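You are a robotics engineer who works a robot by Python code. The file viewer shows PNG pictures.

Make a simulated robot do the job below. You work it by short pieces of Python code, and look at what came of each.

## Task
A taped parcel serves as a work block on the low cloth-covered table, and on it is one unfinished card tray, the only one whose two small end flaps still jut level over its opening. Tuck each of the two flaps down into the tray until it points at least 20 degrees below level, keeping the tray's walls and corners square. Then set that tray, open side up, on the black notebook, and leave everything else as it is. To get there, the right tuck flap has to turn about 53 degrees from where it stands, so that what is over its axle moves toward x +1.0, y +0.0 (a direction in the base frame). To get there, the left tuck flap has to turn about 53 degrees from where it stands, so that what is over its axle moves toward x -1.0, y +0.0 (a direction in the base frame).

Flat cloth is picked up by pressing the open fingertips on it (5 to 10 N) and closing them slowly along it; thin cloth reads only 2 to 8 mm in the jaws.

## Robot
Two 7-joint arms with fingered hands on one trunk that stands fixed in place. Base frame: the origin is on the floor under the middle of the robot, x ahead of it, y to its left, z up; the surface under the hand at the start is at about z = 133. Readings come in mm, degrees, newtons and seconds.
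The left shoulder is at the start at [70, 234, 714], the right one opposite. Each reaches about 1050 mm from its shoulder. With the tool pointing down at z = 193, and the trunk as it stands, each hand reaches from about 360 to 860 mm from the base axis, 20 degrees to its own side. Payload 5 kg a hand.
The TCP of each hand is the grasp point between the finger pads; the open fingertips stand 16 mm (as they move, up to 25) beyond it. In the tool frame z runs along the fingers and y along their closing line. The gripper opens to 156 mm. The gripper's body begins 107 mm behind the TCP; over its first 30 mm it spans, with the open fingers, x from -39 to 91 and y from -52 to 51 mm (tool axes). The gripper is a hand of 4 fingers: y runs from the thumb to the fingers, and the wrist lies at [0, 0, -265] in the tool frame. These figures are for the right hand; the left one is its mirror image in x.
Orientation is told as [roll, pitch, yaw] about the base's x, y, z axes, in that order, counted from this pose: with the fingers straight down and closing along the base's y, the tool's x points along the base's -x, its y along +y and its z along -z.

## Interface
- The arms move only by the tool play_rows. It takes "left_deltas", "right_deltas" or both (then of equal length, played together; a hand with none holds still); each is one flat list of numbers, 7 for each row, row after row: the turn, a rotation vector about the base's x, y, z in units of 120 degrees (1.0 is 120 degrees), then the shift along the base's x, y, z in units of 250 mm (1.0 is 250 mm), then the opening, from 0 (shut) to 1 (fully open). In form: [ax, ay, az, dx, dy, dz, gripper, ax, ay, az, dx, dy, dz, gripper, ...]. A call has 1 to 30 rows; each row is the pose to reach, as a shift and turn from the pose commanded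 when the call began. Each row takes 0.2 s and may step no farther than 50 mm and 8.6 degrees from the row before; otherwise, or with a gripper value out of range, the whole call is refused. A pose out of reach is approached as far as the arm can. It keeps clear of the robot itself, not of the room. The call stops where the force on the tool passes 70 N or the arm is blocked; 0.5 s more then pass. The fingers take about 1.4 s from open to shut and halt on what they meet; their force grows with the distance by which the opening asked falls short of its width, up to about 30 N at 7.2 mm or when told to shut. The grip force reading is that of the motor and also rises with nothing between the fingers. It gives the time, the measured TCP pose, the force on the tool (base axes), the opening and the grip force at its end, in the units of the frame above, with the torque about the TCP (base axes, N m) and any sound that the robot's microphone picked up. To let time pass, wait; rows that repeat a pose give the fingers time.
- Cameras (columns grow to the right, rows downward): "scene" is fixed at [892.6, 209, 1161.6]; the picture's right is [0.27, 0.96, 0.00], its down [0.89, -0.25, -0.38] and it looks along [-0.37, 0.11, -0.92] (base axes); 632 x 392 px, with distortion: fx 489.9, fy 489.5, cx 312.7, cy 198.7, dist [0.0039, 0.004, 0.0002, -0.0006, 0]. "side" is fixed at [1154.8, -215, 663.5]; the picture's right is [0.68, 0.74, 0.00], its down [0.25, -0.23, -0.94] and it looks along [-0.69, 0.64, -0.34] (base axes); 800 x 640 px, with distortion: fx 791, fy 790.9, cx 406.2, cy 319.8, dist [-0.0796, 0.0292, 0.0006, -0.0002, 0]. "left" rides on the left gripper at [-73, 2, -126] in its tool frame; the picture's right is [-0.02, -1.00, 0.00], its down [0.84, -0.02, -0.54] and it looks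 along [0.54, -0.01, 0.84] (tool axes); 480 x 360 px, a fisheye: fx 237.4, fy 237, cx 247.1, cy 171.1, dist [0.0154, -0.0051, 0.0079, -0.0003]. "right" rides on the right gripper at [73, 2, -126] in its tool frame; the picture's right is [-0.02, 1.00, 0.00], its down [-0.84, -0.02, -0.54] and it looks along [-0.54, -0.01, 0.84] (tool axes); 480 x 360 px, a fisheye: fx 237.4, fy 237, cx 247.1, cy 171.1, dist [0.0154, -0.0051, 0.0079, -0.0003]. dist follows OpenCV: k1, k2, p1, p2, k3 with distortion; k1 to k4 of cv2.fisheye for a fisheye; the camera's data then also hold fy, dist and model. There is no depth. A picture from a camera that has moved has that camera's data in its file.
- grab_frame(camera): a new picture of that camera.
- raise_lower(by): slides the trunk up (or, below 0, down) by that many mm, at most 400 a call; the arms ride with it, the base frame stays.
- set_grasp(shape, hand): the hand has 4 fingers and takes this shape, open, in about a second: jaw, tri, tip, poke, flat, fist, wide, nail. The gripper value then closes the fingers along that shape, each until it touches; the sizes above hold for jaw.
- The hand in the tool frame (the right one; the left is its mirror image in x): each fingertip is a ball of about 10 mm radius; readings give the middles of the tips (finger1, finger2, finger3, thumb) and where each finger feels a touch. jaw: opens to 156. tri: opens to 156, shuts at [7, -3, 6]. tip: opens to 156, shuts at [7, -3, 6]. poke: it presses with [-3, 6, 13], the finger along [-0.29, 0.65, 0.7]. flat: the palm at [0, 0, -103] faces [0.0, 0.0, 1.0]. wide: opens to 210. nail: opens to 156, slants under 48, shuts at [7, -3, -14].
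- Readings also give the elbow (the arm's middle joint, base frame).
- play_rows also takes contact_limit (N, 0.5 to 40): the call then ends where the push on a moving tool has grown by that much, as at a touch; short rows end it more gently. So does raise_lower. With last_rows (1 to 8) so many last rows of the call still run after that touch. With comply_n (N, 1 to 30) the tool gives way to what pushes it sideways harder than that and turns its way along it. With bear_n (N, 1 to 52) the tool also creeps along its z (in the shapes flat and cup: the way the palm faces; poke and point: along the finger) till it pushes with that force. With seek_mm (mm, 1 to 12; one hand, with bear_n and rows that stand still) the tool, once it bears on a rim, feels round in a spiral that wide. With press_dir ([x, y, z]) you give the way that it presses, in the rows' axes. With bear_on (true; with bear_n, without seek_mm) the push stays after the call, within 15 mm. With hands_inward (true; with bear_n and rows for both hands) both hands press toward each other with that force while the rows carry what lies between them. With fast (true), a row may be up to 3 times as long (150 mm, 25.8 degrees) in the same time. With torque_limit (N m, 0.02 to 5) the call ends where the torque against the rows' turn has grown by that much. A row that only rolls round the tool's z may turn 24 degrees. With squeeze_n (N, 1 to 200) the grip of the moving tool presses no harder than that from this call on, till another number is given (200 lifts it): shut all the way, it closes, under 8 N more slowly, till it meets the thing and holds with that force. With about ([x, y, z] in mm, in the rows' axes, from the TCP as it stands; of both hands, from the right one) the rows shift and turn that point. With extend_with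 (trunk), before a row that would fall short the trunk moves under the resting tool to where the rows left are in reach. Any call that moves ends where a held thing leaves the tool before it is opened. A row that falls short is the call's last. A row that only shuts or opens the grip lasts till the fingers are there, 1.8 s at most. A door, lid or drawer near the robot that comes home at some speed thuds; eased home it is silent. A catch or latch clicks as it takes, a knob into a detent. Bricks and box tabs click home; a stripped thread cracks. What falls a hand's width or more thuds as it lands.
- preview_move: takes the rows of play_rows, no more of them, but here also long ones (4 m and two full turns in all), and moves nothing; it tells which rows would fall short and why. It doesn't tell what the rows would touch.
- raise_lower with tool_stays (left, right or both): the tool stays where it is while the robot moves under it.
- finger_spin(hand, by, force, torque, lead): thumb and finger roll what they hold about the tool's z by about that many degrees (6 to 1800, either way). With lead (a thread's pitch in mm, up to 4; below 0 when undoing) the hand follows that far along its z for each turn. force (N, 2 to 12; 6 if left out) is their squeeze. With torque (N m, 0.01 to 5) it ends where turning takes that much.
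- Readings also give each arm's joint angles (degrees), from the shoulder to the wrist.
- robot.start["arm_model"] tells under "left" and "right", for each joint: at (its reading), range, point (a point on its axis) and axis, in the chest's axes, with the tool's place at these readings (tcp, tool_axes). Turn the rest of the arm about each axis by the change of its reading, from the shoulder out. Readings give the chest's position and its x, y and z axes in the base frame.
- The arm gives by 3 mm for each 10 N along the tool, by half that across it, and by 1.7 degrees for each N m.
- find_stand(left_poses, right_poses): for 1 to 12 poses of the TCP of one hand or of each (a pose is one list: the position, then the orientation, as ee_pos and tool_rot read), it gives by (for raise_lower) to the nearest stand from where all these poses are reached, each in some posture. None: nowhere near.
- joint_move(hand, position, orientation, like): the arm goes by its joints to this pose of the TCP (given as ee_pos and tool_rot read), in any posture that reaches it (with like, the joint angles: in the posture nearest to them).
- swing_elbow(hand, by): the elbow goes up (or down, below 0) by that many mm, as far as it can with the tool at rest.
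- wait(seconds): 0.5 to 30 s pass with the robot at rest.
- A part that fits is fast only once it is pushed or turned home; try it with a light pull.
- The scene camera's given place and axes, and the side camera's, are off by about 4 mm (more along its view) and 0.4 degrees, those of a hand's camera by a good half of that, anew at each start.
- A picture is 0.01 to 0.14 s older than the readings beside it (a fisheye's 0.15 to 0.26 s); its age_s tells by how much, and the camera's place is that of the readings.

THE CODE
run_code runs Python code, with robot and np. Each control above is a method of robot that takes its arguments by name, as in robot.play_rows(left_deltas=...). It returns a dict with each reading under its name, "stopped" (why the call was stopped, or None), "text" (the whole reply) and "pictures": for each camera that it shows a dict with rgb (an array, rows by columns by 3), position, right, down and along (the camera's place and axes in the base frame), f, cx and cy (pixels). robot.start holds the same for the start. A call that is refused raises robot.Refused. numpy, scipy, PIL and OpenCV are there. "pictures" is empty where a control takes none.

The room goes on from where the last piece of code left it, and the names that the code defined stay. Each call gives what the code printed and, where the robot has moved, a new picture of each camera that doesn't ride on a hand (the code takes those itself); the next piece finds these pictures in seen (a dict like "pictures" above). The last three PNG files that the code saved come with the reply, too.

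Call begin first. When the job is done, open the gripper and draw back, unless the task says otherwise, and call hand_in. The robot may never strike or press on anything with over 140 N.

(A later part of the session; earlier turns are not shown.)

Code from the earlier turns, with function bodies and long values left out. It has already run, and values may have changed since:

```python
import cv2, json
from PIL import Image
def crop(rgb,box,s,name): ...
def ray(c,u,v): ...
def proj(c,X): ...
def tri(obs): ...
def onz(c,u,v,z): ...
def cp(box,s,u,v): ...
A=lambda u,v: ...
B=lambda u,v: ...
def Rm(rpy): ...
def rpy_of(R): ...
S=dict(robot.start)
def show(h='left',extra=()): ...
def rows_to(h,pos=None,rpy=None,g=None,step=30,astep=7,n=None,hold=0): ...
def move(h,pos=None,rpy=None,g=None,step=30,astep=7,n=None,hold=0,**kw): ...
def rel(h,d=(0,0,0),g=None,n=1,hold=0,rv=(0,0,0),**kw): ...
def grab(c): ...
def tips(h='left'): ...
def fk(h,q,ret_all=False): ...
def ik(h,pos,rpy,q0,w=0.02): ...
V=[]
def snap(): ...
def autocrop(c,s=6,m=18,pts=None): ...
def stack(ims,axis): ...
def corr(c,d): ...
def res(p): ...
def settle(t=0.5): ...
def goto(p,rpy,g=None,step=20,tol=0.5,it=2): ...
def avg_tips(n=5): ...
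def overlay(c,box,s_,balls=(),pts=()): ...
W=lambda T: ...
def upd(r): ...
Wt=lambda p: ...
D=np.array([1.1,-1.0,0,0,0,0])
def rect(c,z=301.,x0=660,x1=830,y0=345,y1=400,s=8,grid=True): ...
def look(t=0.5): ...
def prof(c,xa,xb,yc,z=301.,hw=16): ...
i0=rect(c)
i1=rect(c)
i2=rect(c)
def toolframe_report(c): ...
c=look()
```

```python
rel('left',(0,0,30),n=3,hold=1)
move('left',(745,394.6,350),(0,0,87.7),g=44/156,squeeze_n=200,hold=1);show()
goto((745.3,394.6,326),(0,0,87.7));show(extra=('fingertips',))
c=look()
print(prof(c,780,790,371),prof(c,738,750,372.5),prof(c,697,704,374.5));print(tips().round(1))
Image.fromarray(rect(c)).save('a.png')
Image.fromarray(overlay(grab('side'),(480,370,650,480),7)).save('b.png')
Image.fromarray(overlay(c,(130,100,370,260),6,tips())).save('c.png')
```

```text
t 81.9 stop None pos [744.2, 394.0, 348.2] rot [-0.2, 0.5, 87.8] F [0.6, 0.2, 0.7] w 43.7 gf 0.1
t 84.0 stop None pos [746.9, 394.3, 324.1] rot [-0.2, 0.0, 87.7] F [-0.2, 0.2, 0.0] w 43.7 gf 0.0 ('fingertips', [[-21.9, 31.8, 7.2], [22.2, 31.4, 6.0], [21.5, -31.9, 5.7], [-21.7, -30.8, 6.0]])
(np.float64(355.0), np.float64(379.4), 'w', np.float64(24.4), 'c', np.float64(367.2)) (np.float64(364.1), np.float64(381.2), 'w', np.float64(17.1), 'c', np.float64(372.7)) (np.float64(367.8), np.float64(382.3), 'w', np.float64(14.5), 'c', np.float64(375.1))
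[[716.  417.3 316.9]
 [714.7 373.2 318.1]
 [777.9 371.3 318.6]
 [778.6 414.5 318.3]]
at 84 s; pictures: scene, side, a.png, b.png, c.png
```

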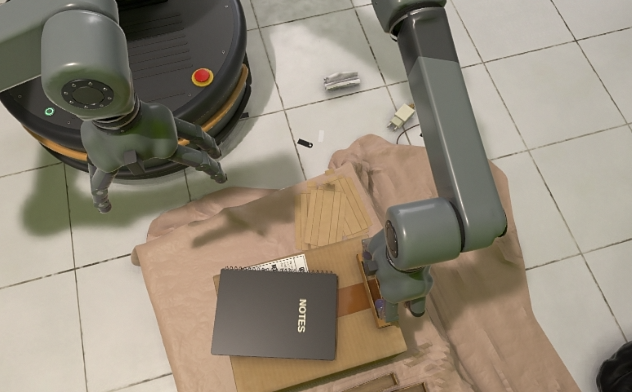

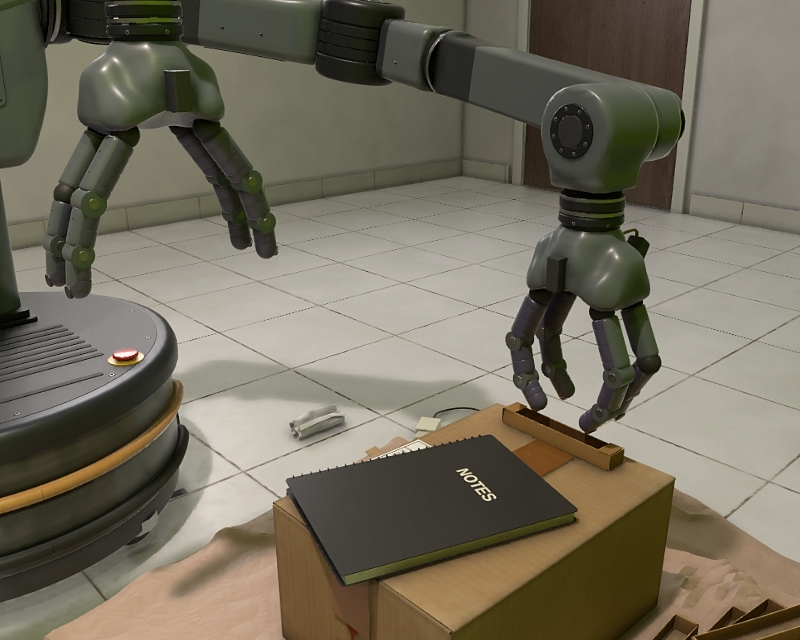

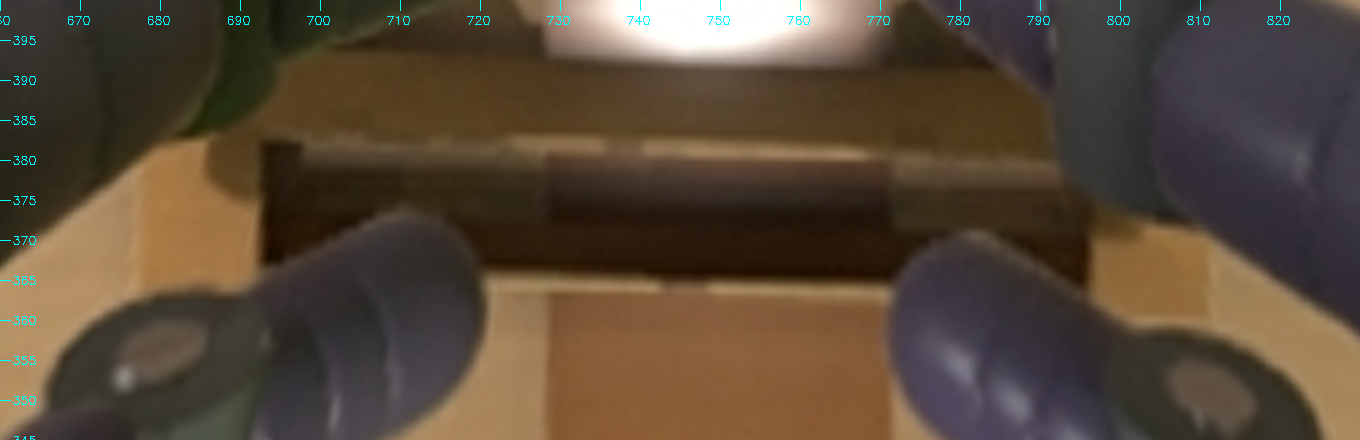

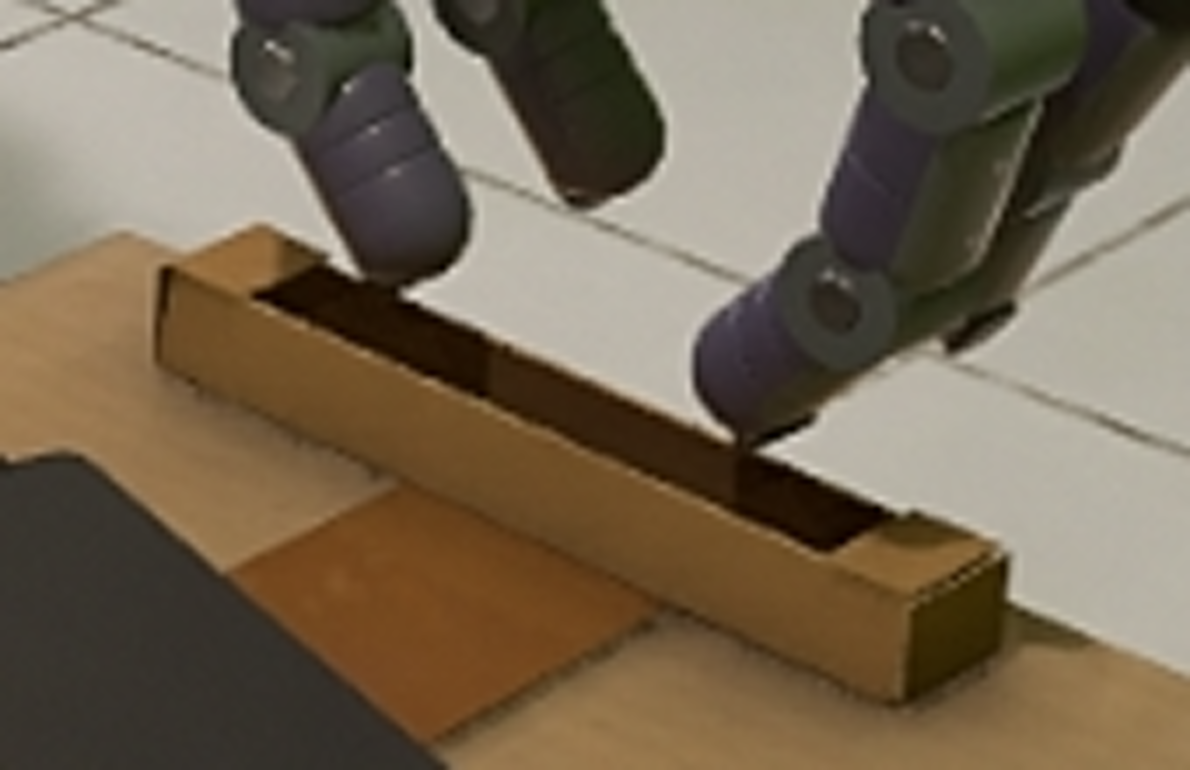

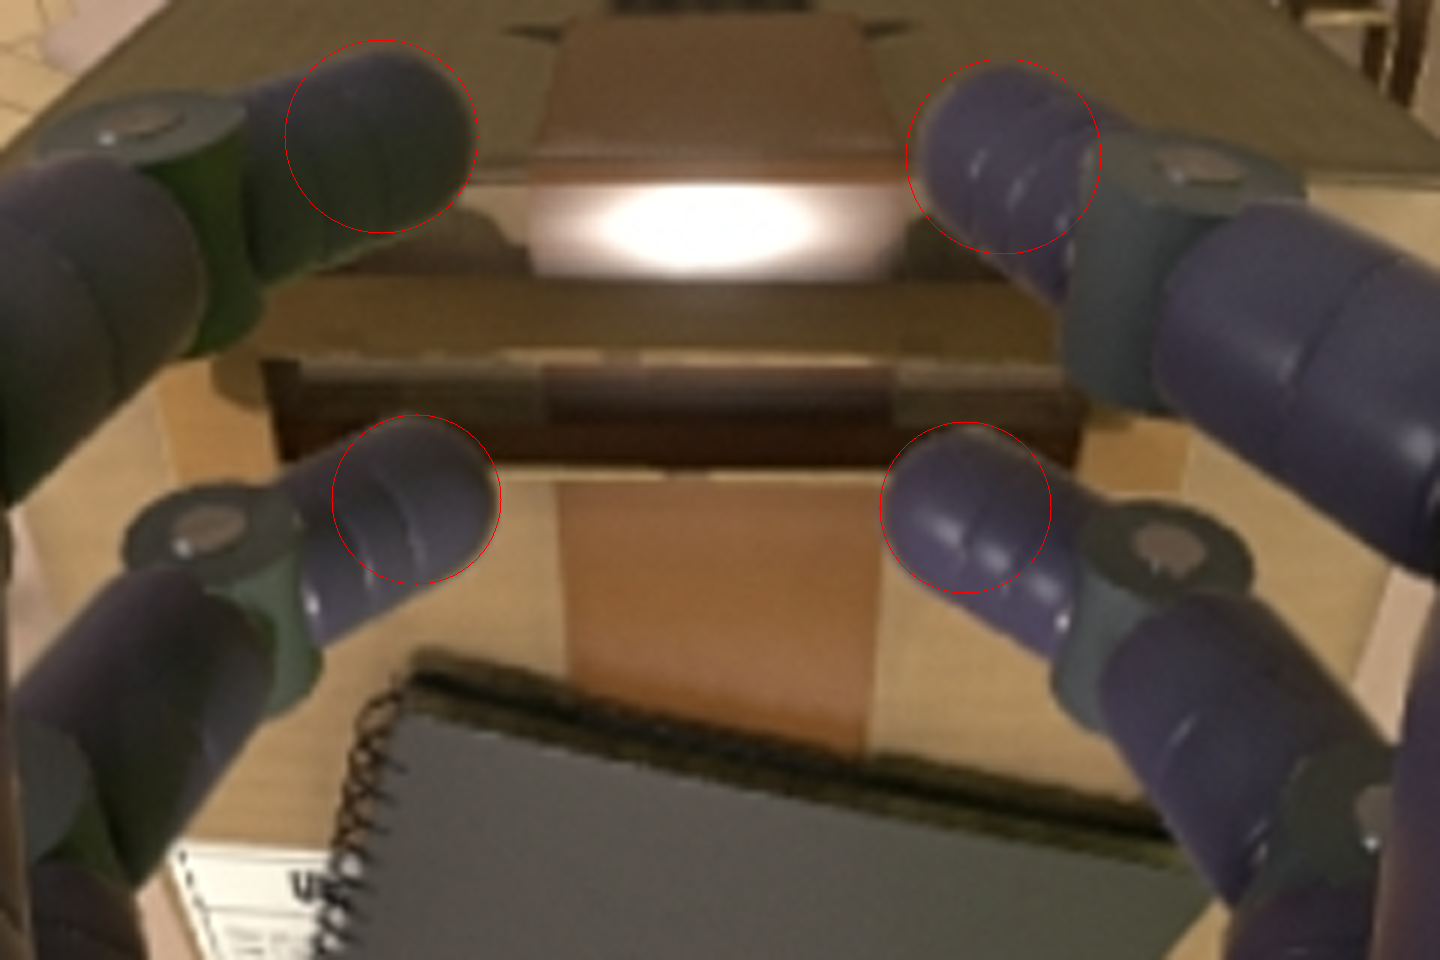

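```python
def rep(c=None):
    c=look() if c is None else c
    p=prof(c,735,755,372.5)
    print('z',S['left_ee_pos'],S['left_tool_rot'],'rim',[x if isinstance(x,str) else float(x) for x in p],'F',S.get('left_mean force'),'touch',S.get('left_touch'))
    return c
rel('left',(-1,0.3,-8),n=4,hold=1);rep()
ims=[]
for k in range(4):
    r=rel('left',(0,0,-1.5),n=2,contact_limit=3);c=rep();ims.append(rect(c,y0=350,y1=398,s=7))
    if r['stopped']: print(r['stopped']);break
Image.fromarray(np.vstack(ims)).save('a.png')
Image.fromarray(overlay(grab('side'),(480,370,650,480),7)).save('b.png')
```

```text
z [745.5, 394.9, 316.1] [-0.2, 0.0, 87.7] rim [365.2, 382.2, 'w', 17.0, 'c', 373.7] F [0.26, -0.13, -0.05] touch None
z [745.4, 394.2, 315.8] [-0.2, 0.0, 87.7] rim [366.7, 383.6, 'w', 16.9, 'c', 375.2] F [-0.36, -0.11, 0.1] touch None
z [744.6, 395.4, 314.2] [-0.2, 0.0, 87.7] rim [364.7, 381.9, 'w', 17.2, 'c', 373.3] F [-0.06, -0.01, 0.21] touch None
z [744.4, 394.7, 312.7] [-0.2, 0.0, 87.7] rim [363.8, 381.2, 'w', 17.4, 'c', 372.5] F [0.05, 0.31, -0.28] touch None
z [744.8, 395.2, 311.2] [-0.2, 0.0, 87.7] rim [364.9, 382.4, 'w', 17.5, 'c', 373.7] F [0.19, 0.17, 0.49] touch None
at 91 s; pictures: scene, side, a.png, b.png
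```

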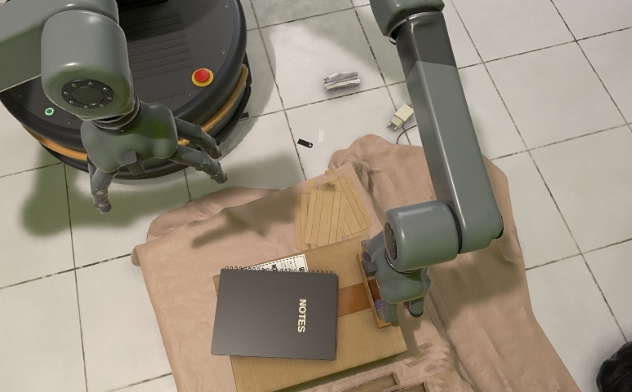

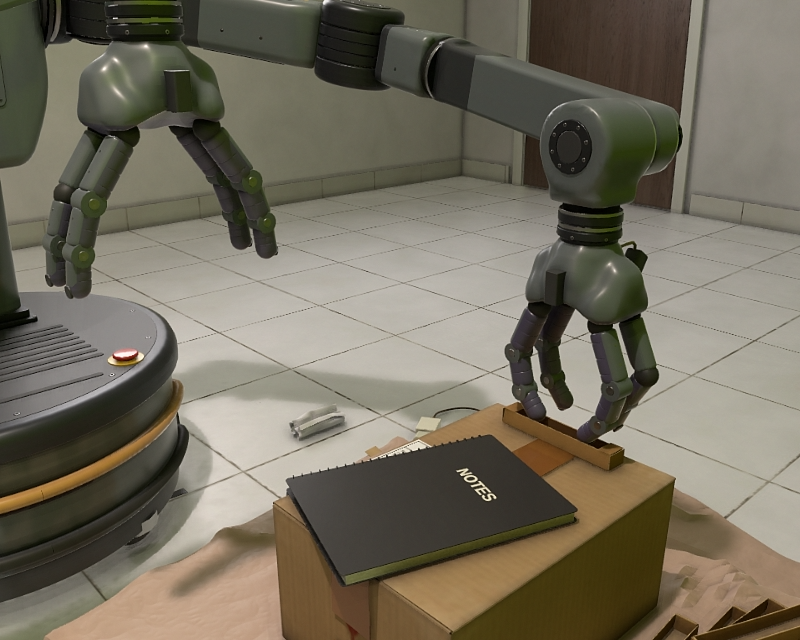

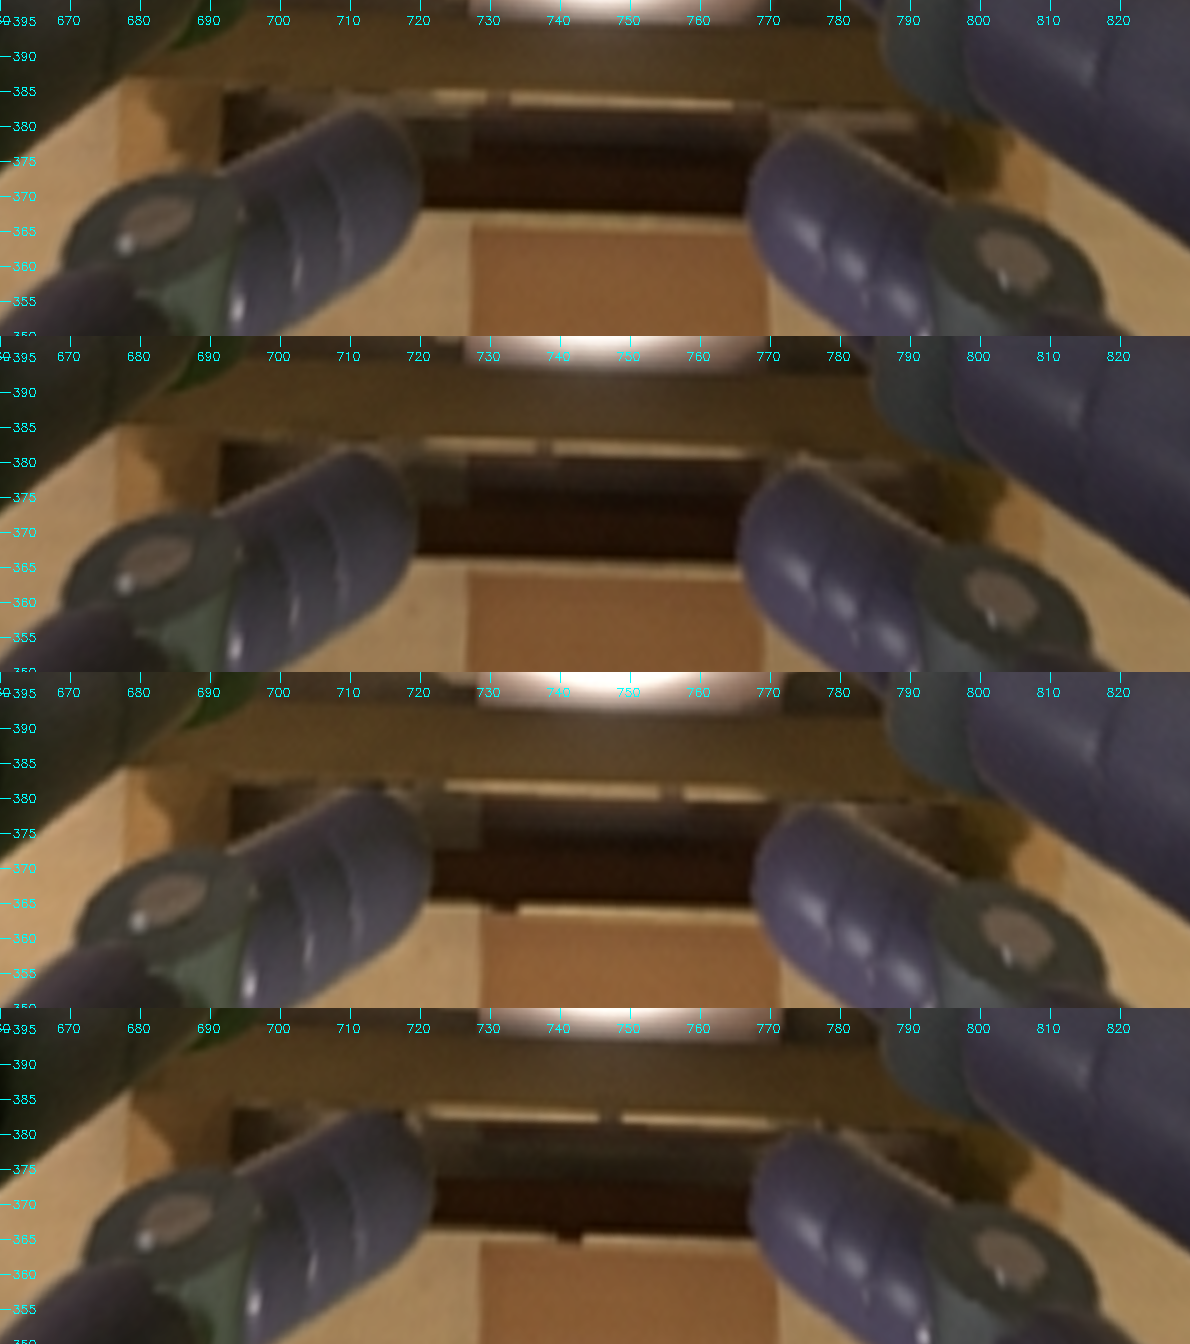

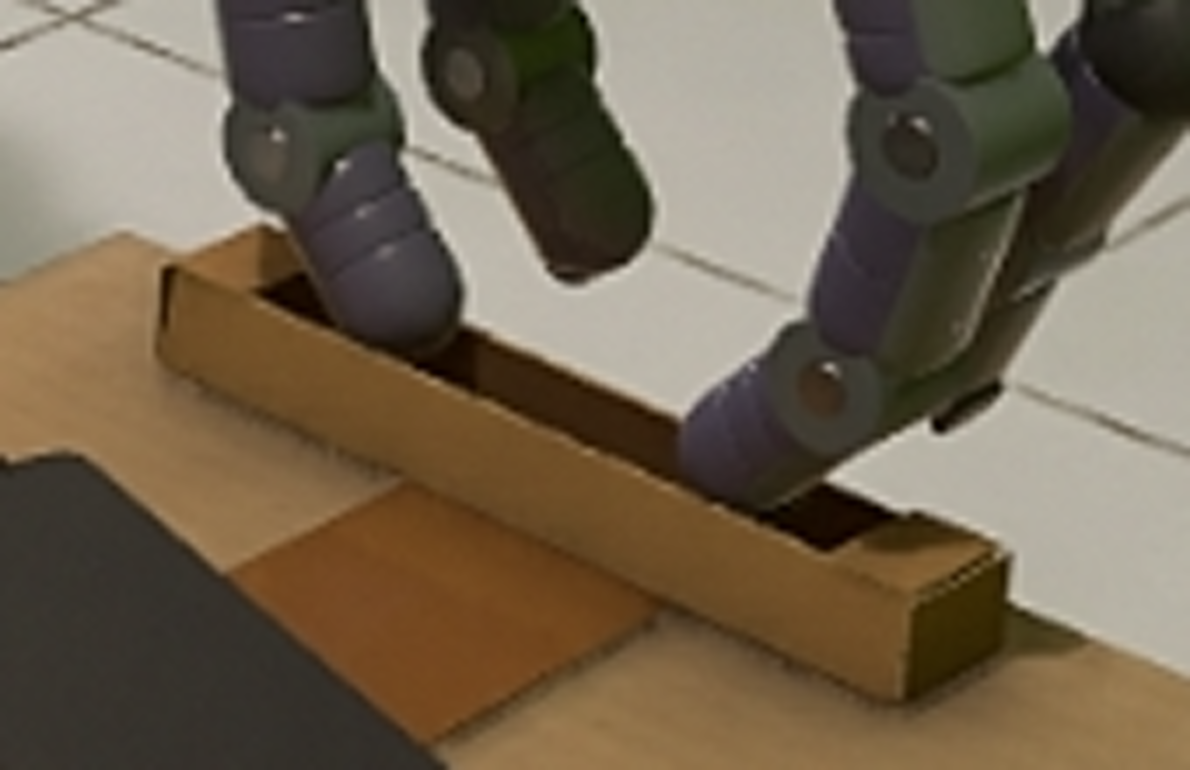

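```python
ims=[]
for k in range(4):
    r=rel('left',(0,0,-1.8),n=3,contact_limit=3);c=rep();ims.append(rect(c,y0=350,y1=398,s=7))
    if r['stopped']: print(r['stopped']);break
Image.fromarray(np.vstack(ims)).save('a.png')
Image.fromarray(overlay(grab('side'),(480,370,650,480),7)).save('b.png')
```

```text
z [745.0, 395.9, 308.2] [-0.2, 0.0, 87.7] rim [364.2, 383.1, 'w', 18.9, 'c', 373.7] F [-0.19, -0.07, 0.51] touch None
z [744.5, 394.8, 307.3] [-0.2, 0.0, 87.7] rim [363.6, 383.1, 'w', 19.5, 'c', 373.4] F [0.14, 0.01, 0.16] touch None
z [744.2, 394.0, 304.4] [-0.2, 0.0, 87.7] rim [363.1, 383.2, 'w', 20.1, 'c', 373.2] F [0.14, -0.24, 0.28] touch None
z [743.6, 394.1, 303.8] [-0.2, 0.0, 87.7] rim [363.9, 383.8, 'w', 19.9, 'c', 373.9] F [0.24, -0.48, 0.14] touch None
at 96 s; pictures: scene, side, a.png, b.png
```

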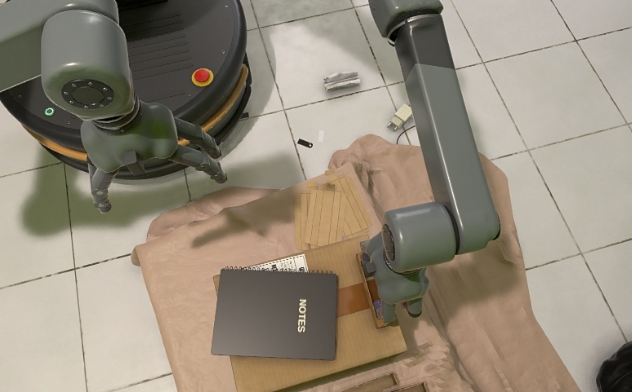

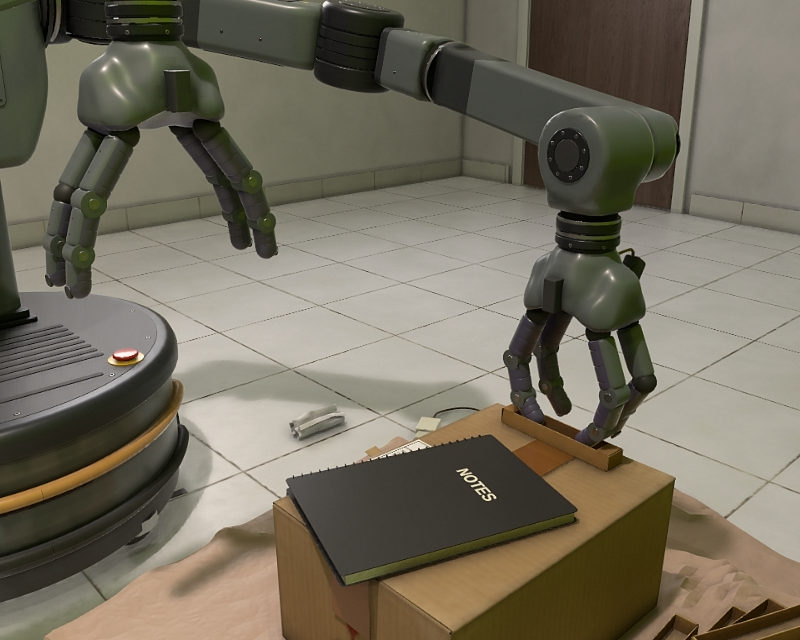

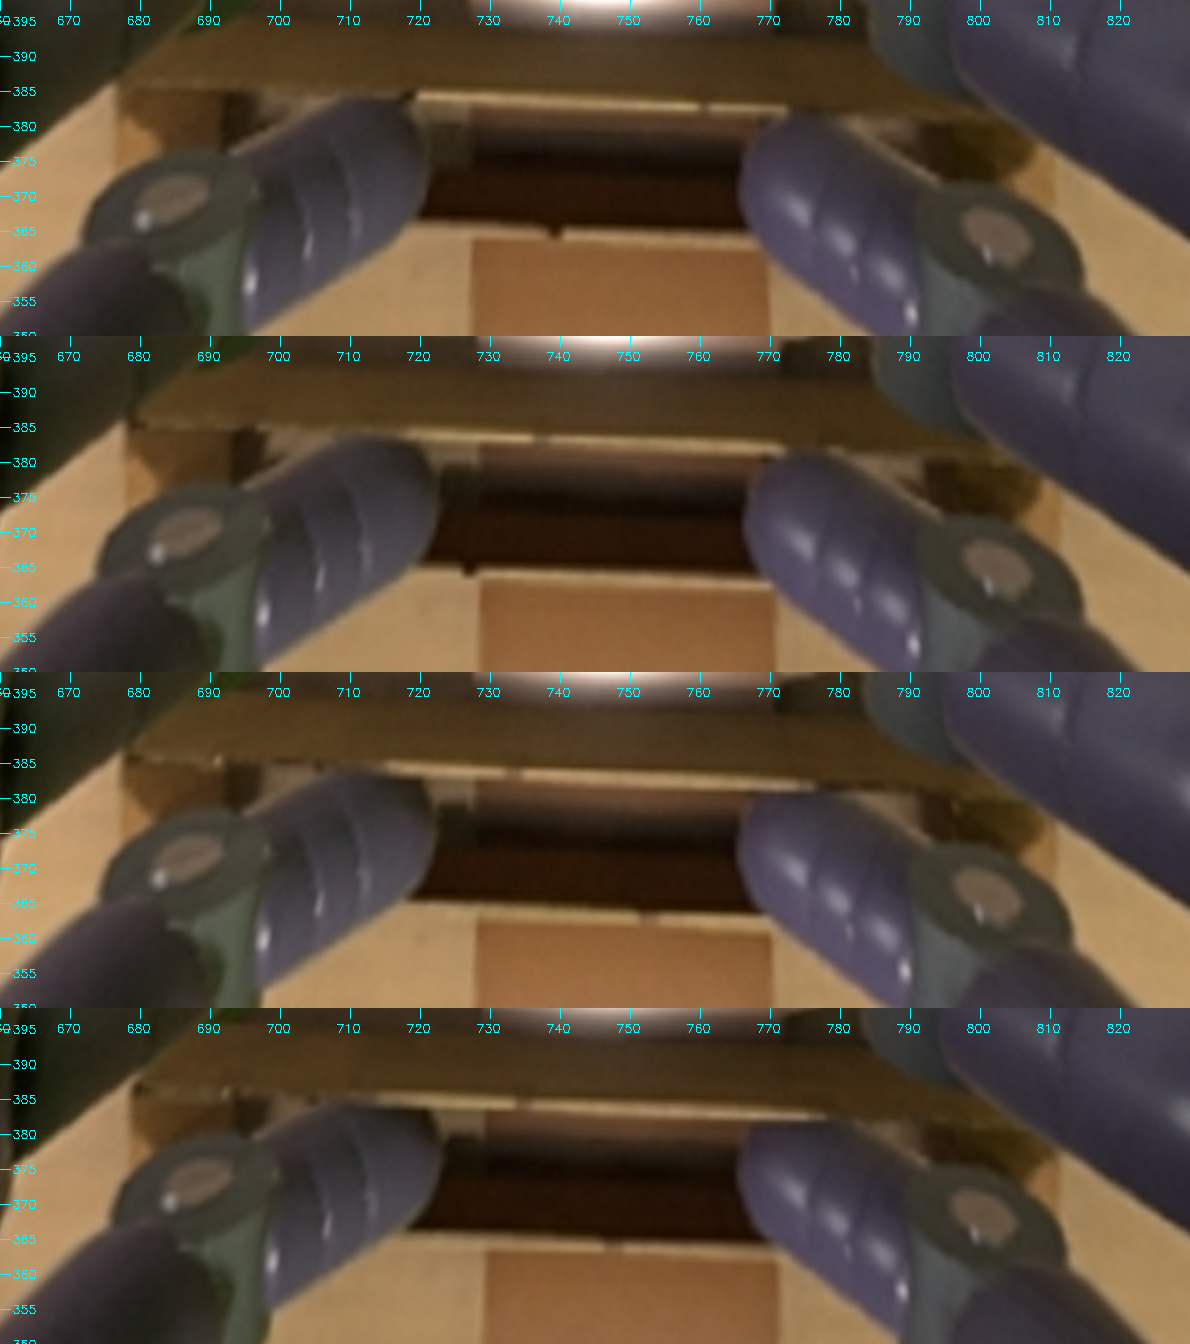

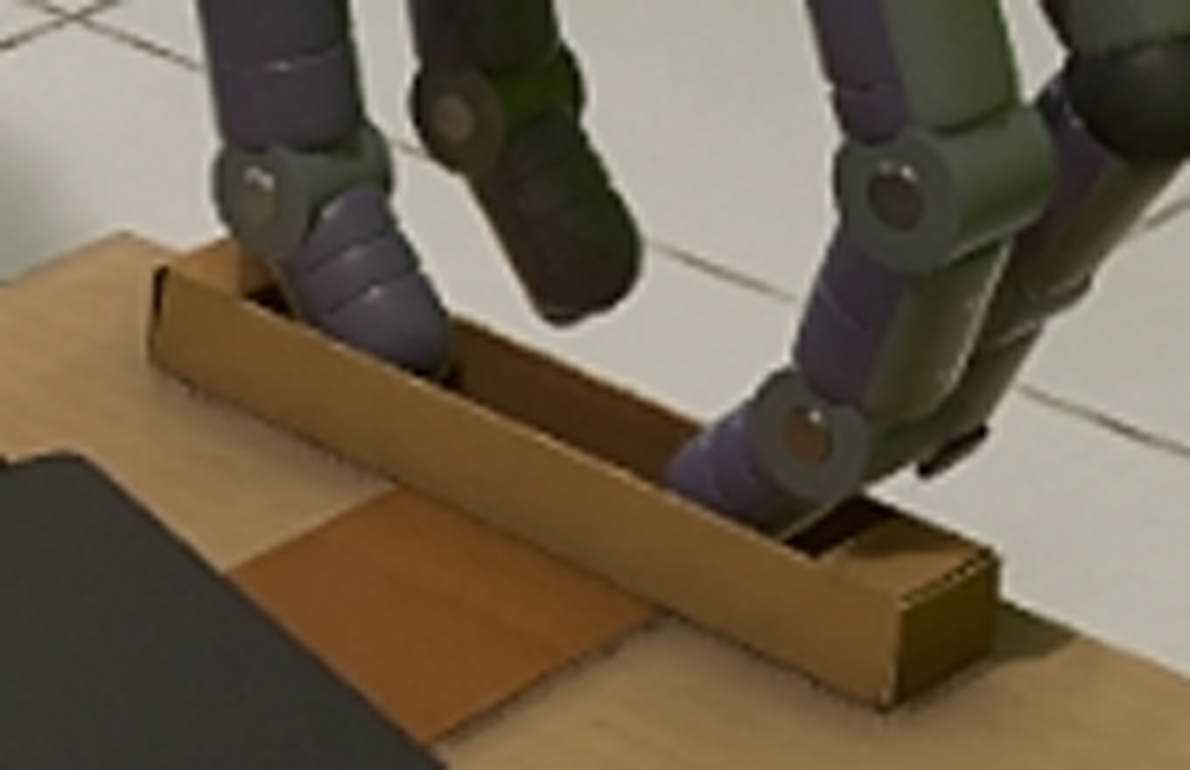

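```python
r=rel('left',(0,0,-4),n=8,contact_limit=2);print(r['stopped']);c=rep()
ax=np.array([np.cos(np.radians(-2.3)),np.sin(np.radians(-2.3)),0])
def pivot(): return [float(x) for x in Rm(S['left_tool_rot'])@np.array([25.5,0,17.5])]
ims=[rect(c,y0=350,y1=398,s=7)]
if r['stopped']:
  for k in range(2):
    r=rel('left',rv=ax*3,n=3,about=pivot(),contact_limit=5);c=rep();ims.append(rect(c,y0=350,y1=398,s=7))
    if r['stopped']: print(r['stopped']);break
Image.fromarray(np.vstack(ims)).save('a.png')
Image.fromarray(overlay(grab('side'),(480,370,650,480),7)).save('b.png')
```

```text
stopped in row 8 (left hand): the force on the tool changed by as much as was asked; the commanded pose now lies on the row's line, as far along as the tool got
z [744.6, 394.6, 300.9] [-0.2, 0.0, 87.7] rim [362.6, 382.5, 'w', 19.9, 'c', 372.6] F [-0.09, 0.01, 1.26] touch [None, [22.9, 31.2, 14.7], [23.7, -32.4, 13.3], None]
z [744.2, 393.6, 303.1] [0.1, -2.7, 87.4] rim [361.5, 381.9, 'w', 20.4, 'c', 371.7] F [0.21, 0.3, 0.73] touch [None, None, [28.1, -30.6, 16.9], None]
z [745.1, 392.8, 304.1] [-0.1, -5.9, 87.4] rim [362.5, 382.6, 'w', 20.1, 'c', 372.6] F [0.34, 0.48, 1.77] touch [None, None, [27.9, -31.3, 17.0], None]
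at 102 s; pictures: scene, side, a.png, b.png
```

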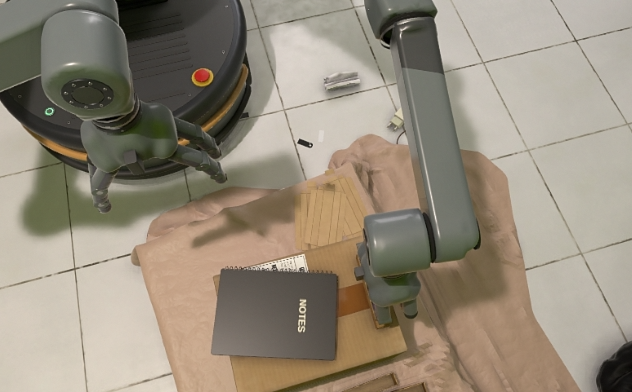

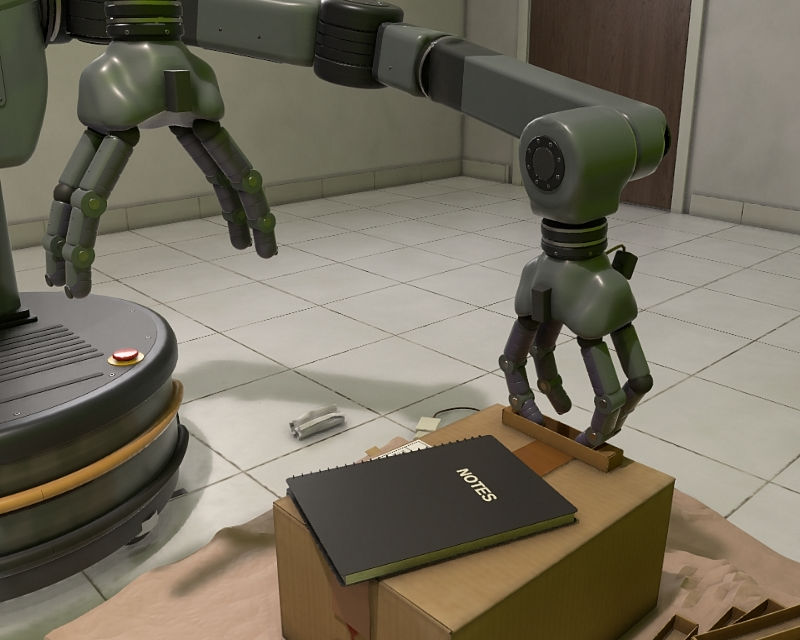

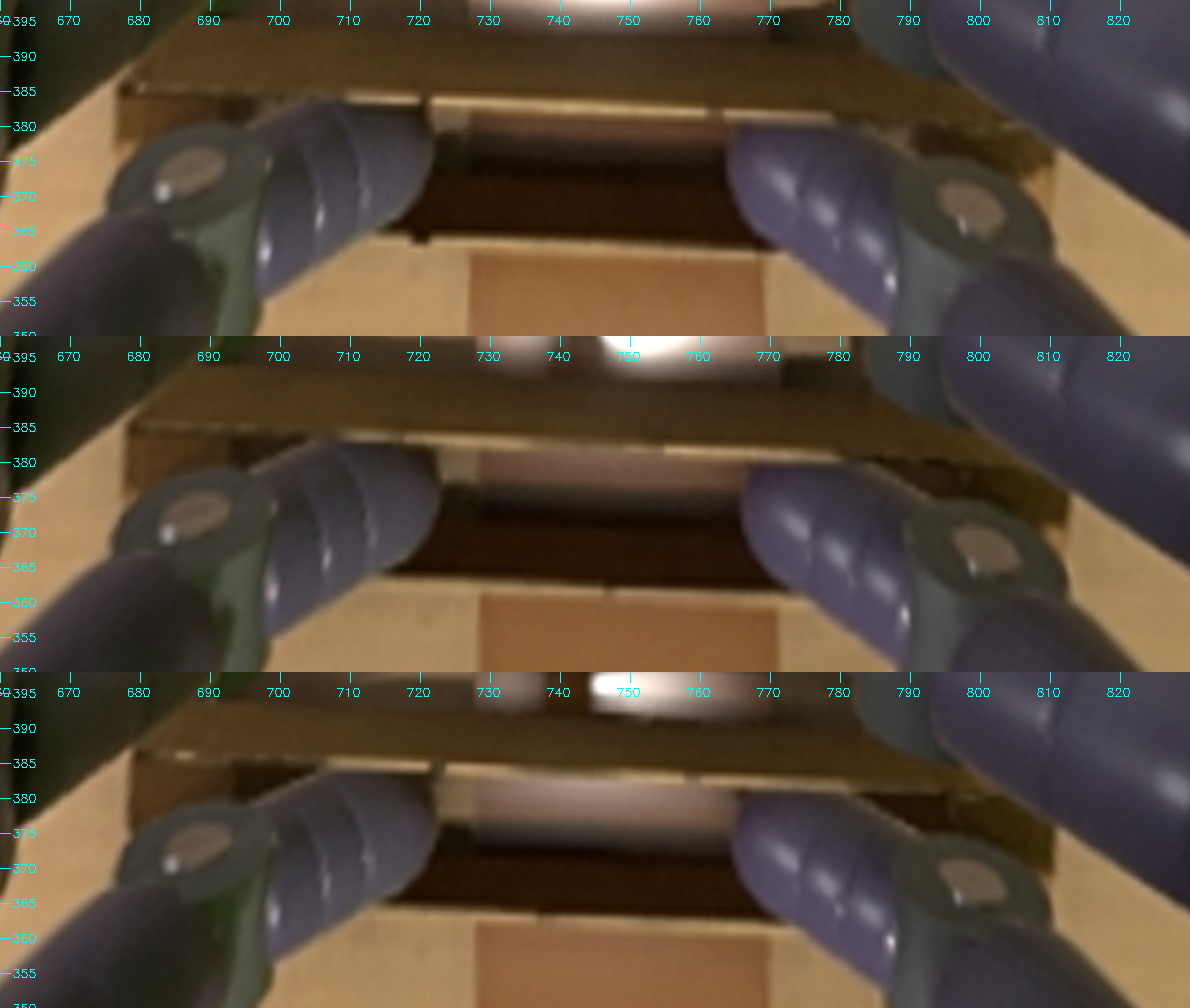

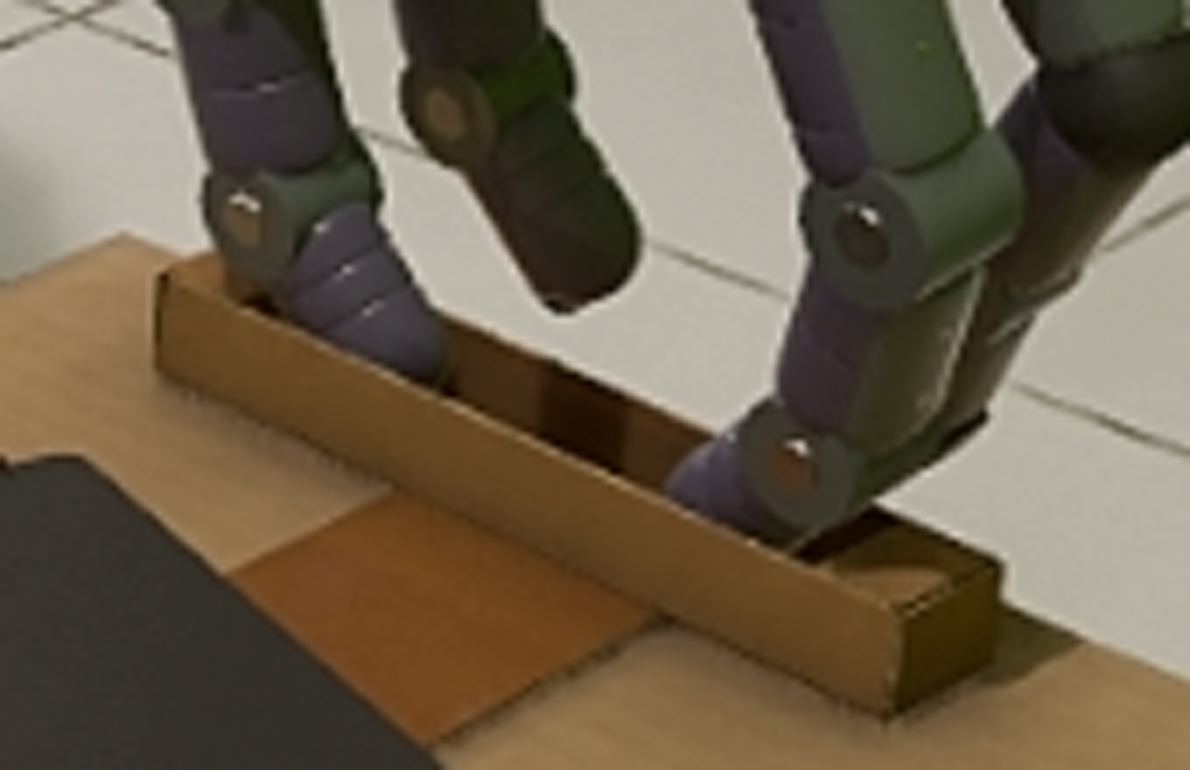

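```python
r=rel('left',(0,0,-1.0),n=3,contact_limit=4);print(r['stopped']);c=rep()
ims=[rect(c,y0=350,y1=398,s=7)]
for k in range(2):
    r=rel('left',rv=ax*3,n=3,about=[float(x) for x in Rm(S['left_tool_rot'])@np.array([27.5,0,17.2])],contact_limit=5);c=rep();ims.append(rect(c,y0=350,y1=398,s=7))
    if r['stopped']: print(r['stopped']);break
Image.fromarray(np.vstack(ims)).save('a.png')
Image.fromarray(overlay(grab('side'),(480,370,650,480),7)).save('b.png')
Image.fromarray(overlay(c,(130,120,370,280),6)).save('c.png')
```

```text
None
z [745.3, 392.9, 303.5] [0.0, -5.8, 87.5] rim [360.8, 381.1, 'w', 20.3, 'c', 371.0] F [0.22, -0.02, 2.36] touch [None, [28.6, 30.9, 16.9], None, None]
z [743.9, 392.6, 304.7] [0.2, -8.9, 87.4] rim [361.1, 381.9, 'w', 20.8, 'c', 371.5] F [0.37, 0.2, 2.52] touch [None, [27.7, 32.4, 16.5], [27.2, -30.5, 17.0], None]
z [743.9, 390.0, 306.0] [0.0, -12.0, 87.5] rim [359.7, 382.4, 'w', 22.7, 'c', 371.1] F [0.39, 0.62, 2.91] touch [None, [28.1, 31.0, 17.0], [28.4, -30.5, 16.2], None]
at 107 s; pictures: scene, side, a.png, b.png, c.png
```

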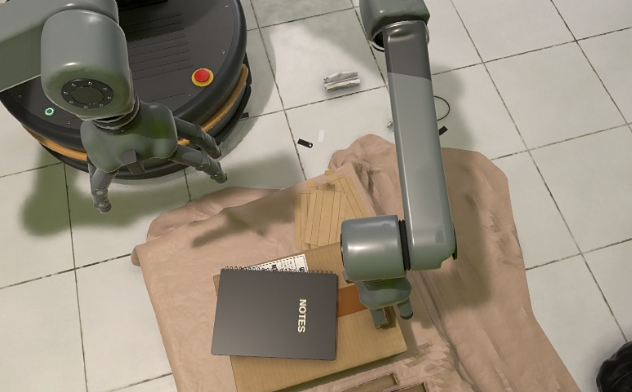

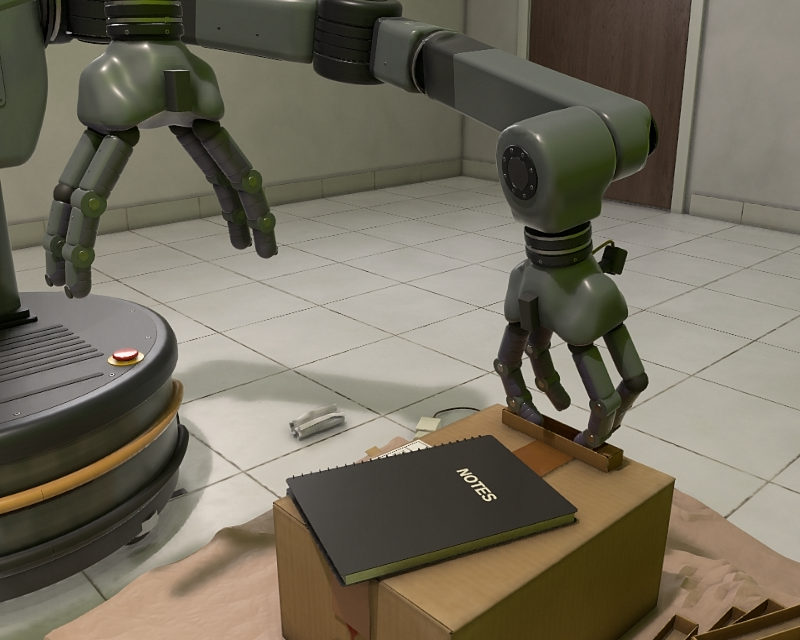

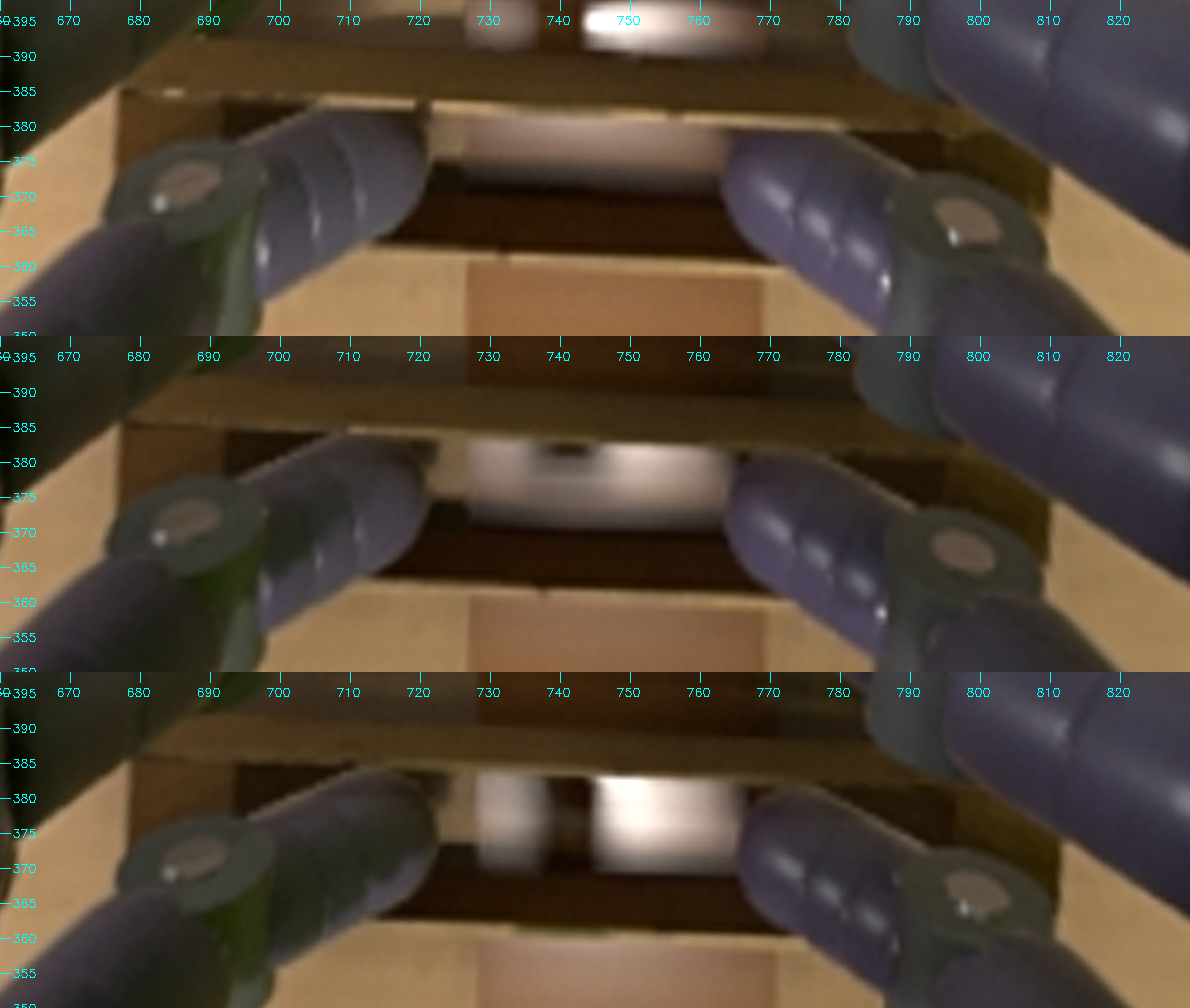

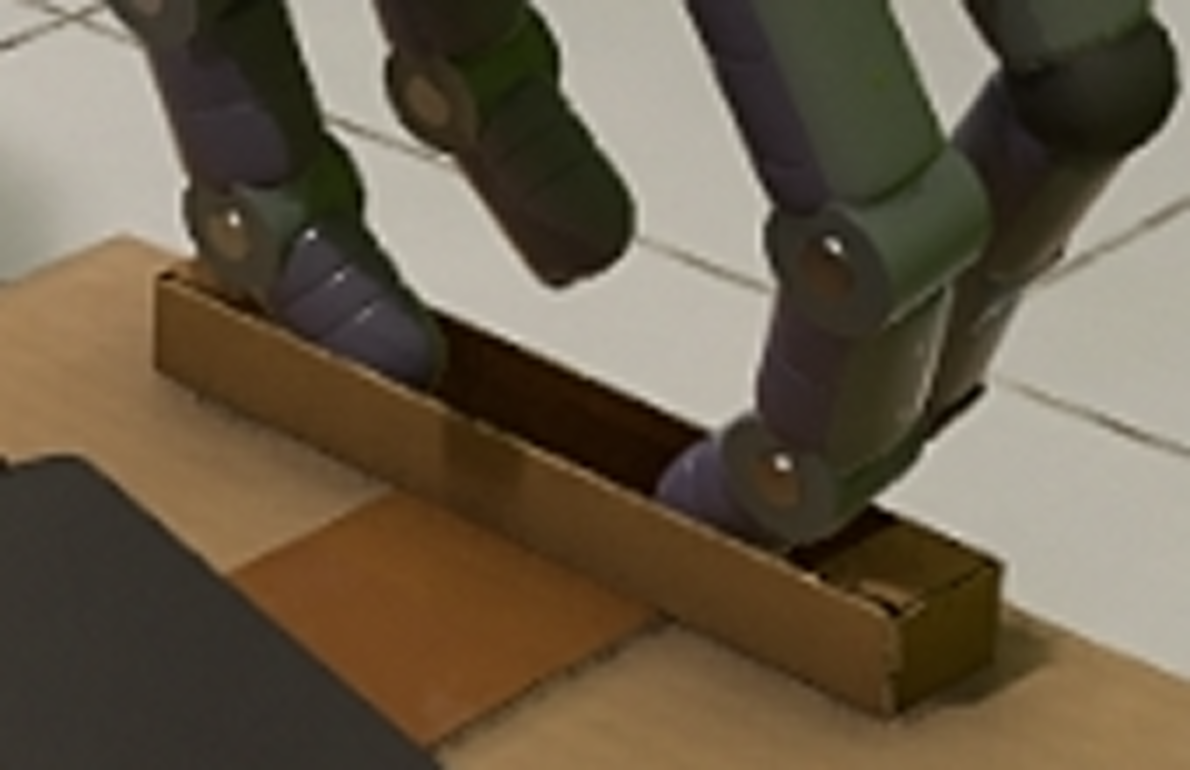

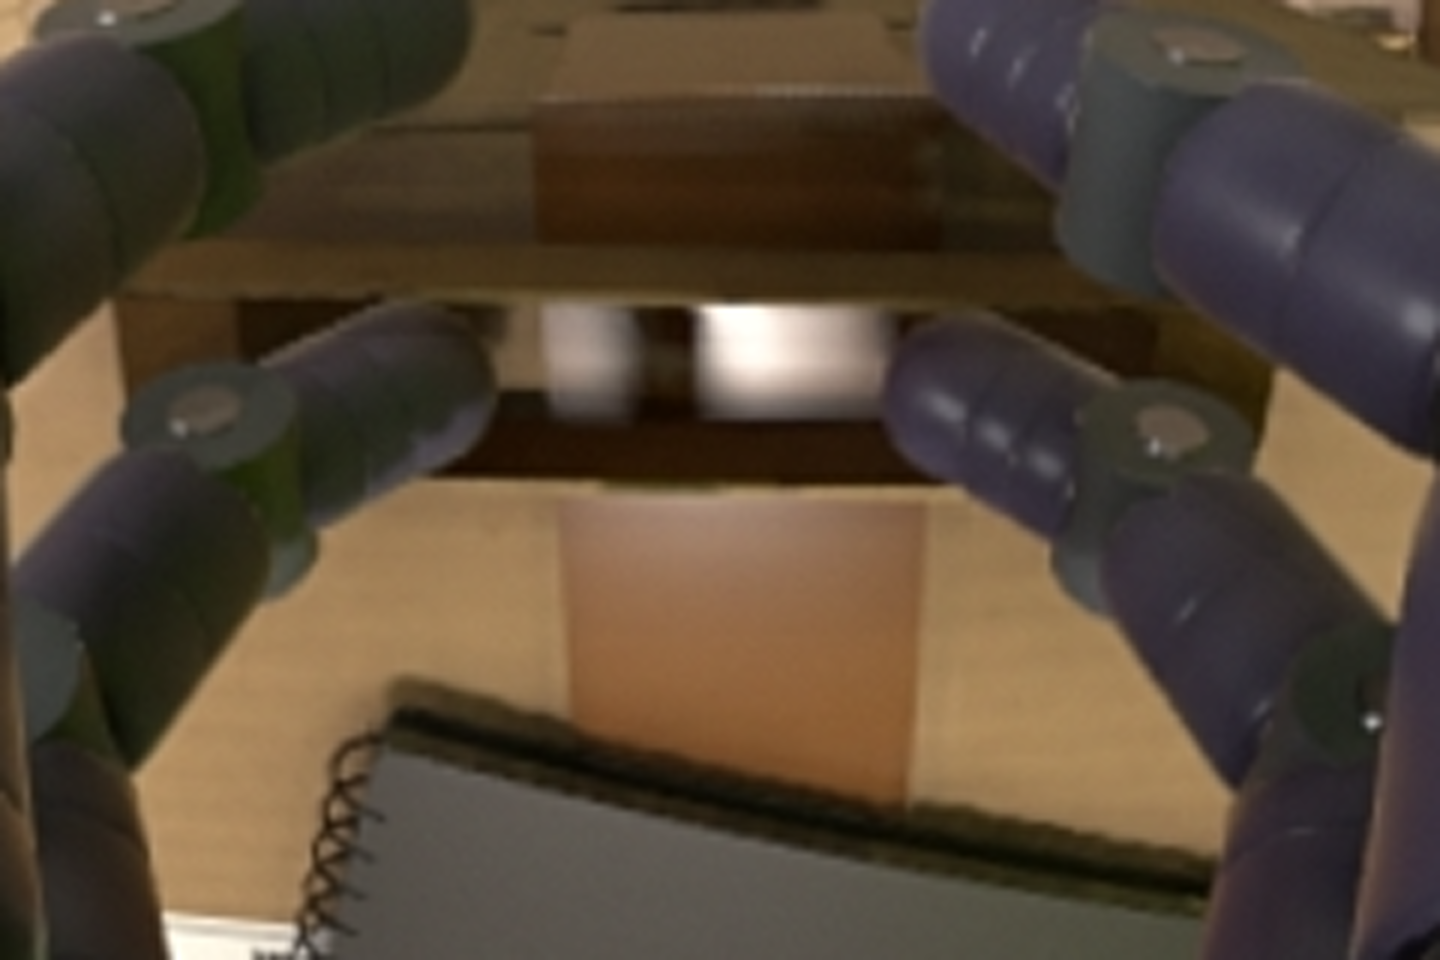

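```python
rel('left',(0,0.5,2),n=2,hold=1);show()
rel('left',(0,0.5,3),rv=-ax*6,n=4,about=[float(x) for x in Rm(S['left_tool_rot'])@np.array([22,0,6])],hold=1);show()
rel('left',(0,0,18),rv=-ax*6,n=6,about=[float(x) for x in Rm(S['left_tool_rot'])@np.array([22,0,6])],hold=1);show()
Image.fromarray(overlay(grab('side'),(480,370,650,480),7)).save('b.png')
move('left',(744,372,335),(0,0,-2),g=70/156,hold=1);show()
c=look();print(prof(c,780,790,371),prof(c,738,750,372.5),prof(c,697,704,374.5))
Image.fromarray(rect(c)).save('a.png')
Image.fromarray(overlay(c,(160,20,340,240),5)).save('c.png')
```

```text
t 107.4 stop None pos [743.8, 392.2, 307.6] rot [0.0, -12.0, 87.4] F [0.4, 0.2, -0.6] w 43.9 gf 0.1
t 108.5 stop None pos [745.5, 394.2, 307.5] rot [-0.2, -6.2, 87.5] F [-0.4, 0.5, 0.5] w 43.8 gf 0.1
t 110.0 stop None pos [743.9, 393.4, 324.3] rot [0.2, -0.3, 87.5] F [0.5, -0.1, -0.6] w 43.8 gf 0.0
t 113.0 stop None pos [743.6, 372.8, 335.2] rot [0.0, 0.3, -1.9] F [0.2, 0.7, 0.3] w 69.3 gf 0.0
(np.float64(358.3), np.float64(381.7), 'w', np.float64(23.4), 'c', np.float64(370.0)) (np.float64(360.4), np.float64(380.9), 'w', np.float64(20.5), 'c', np.float64(370.7)) (np.float64(362.4), np.float64(390.4), 'w', np.float64(28.0), 'c', np.float64(376.4))
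at 113 s; pictures: scene, side, b.png, a.png, c.png
```

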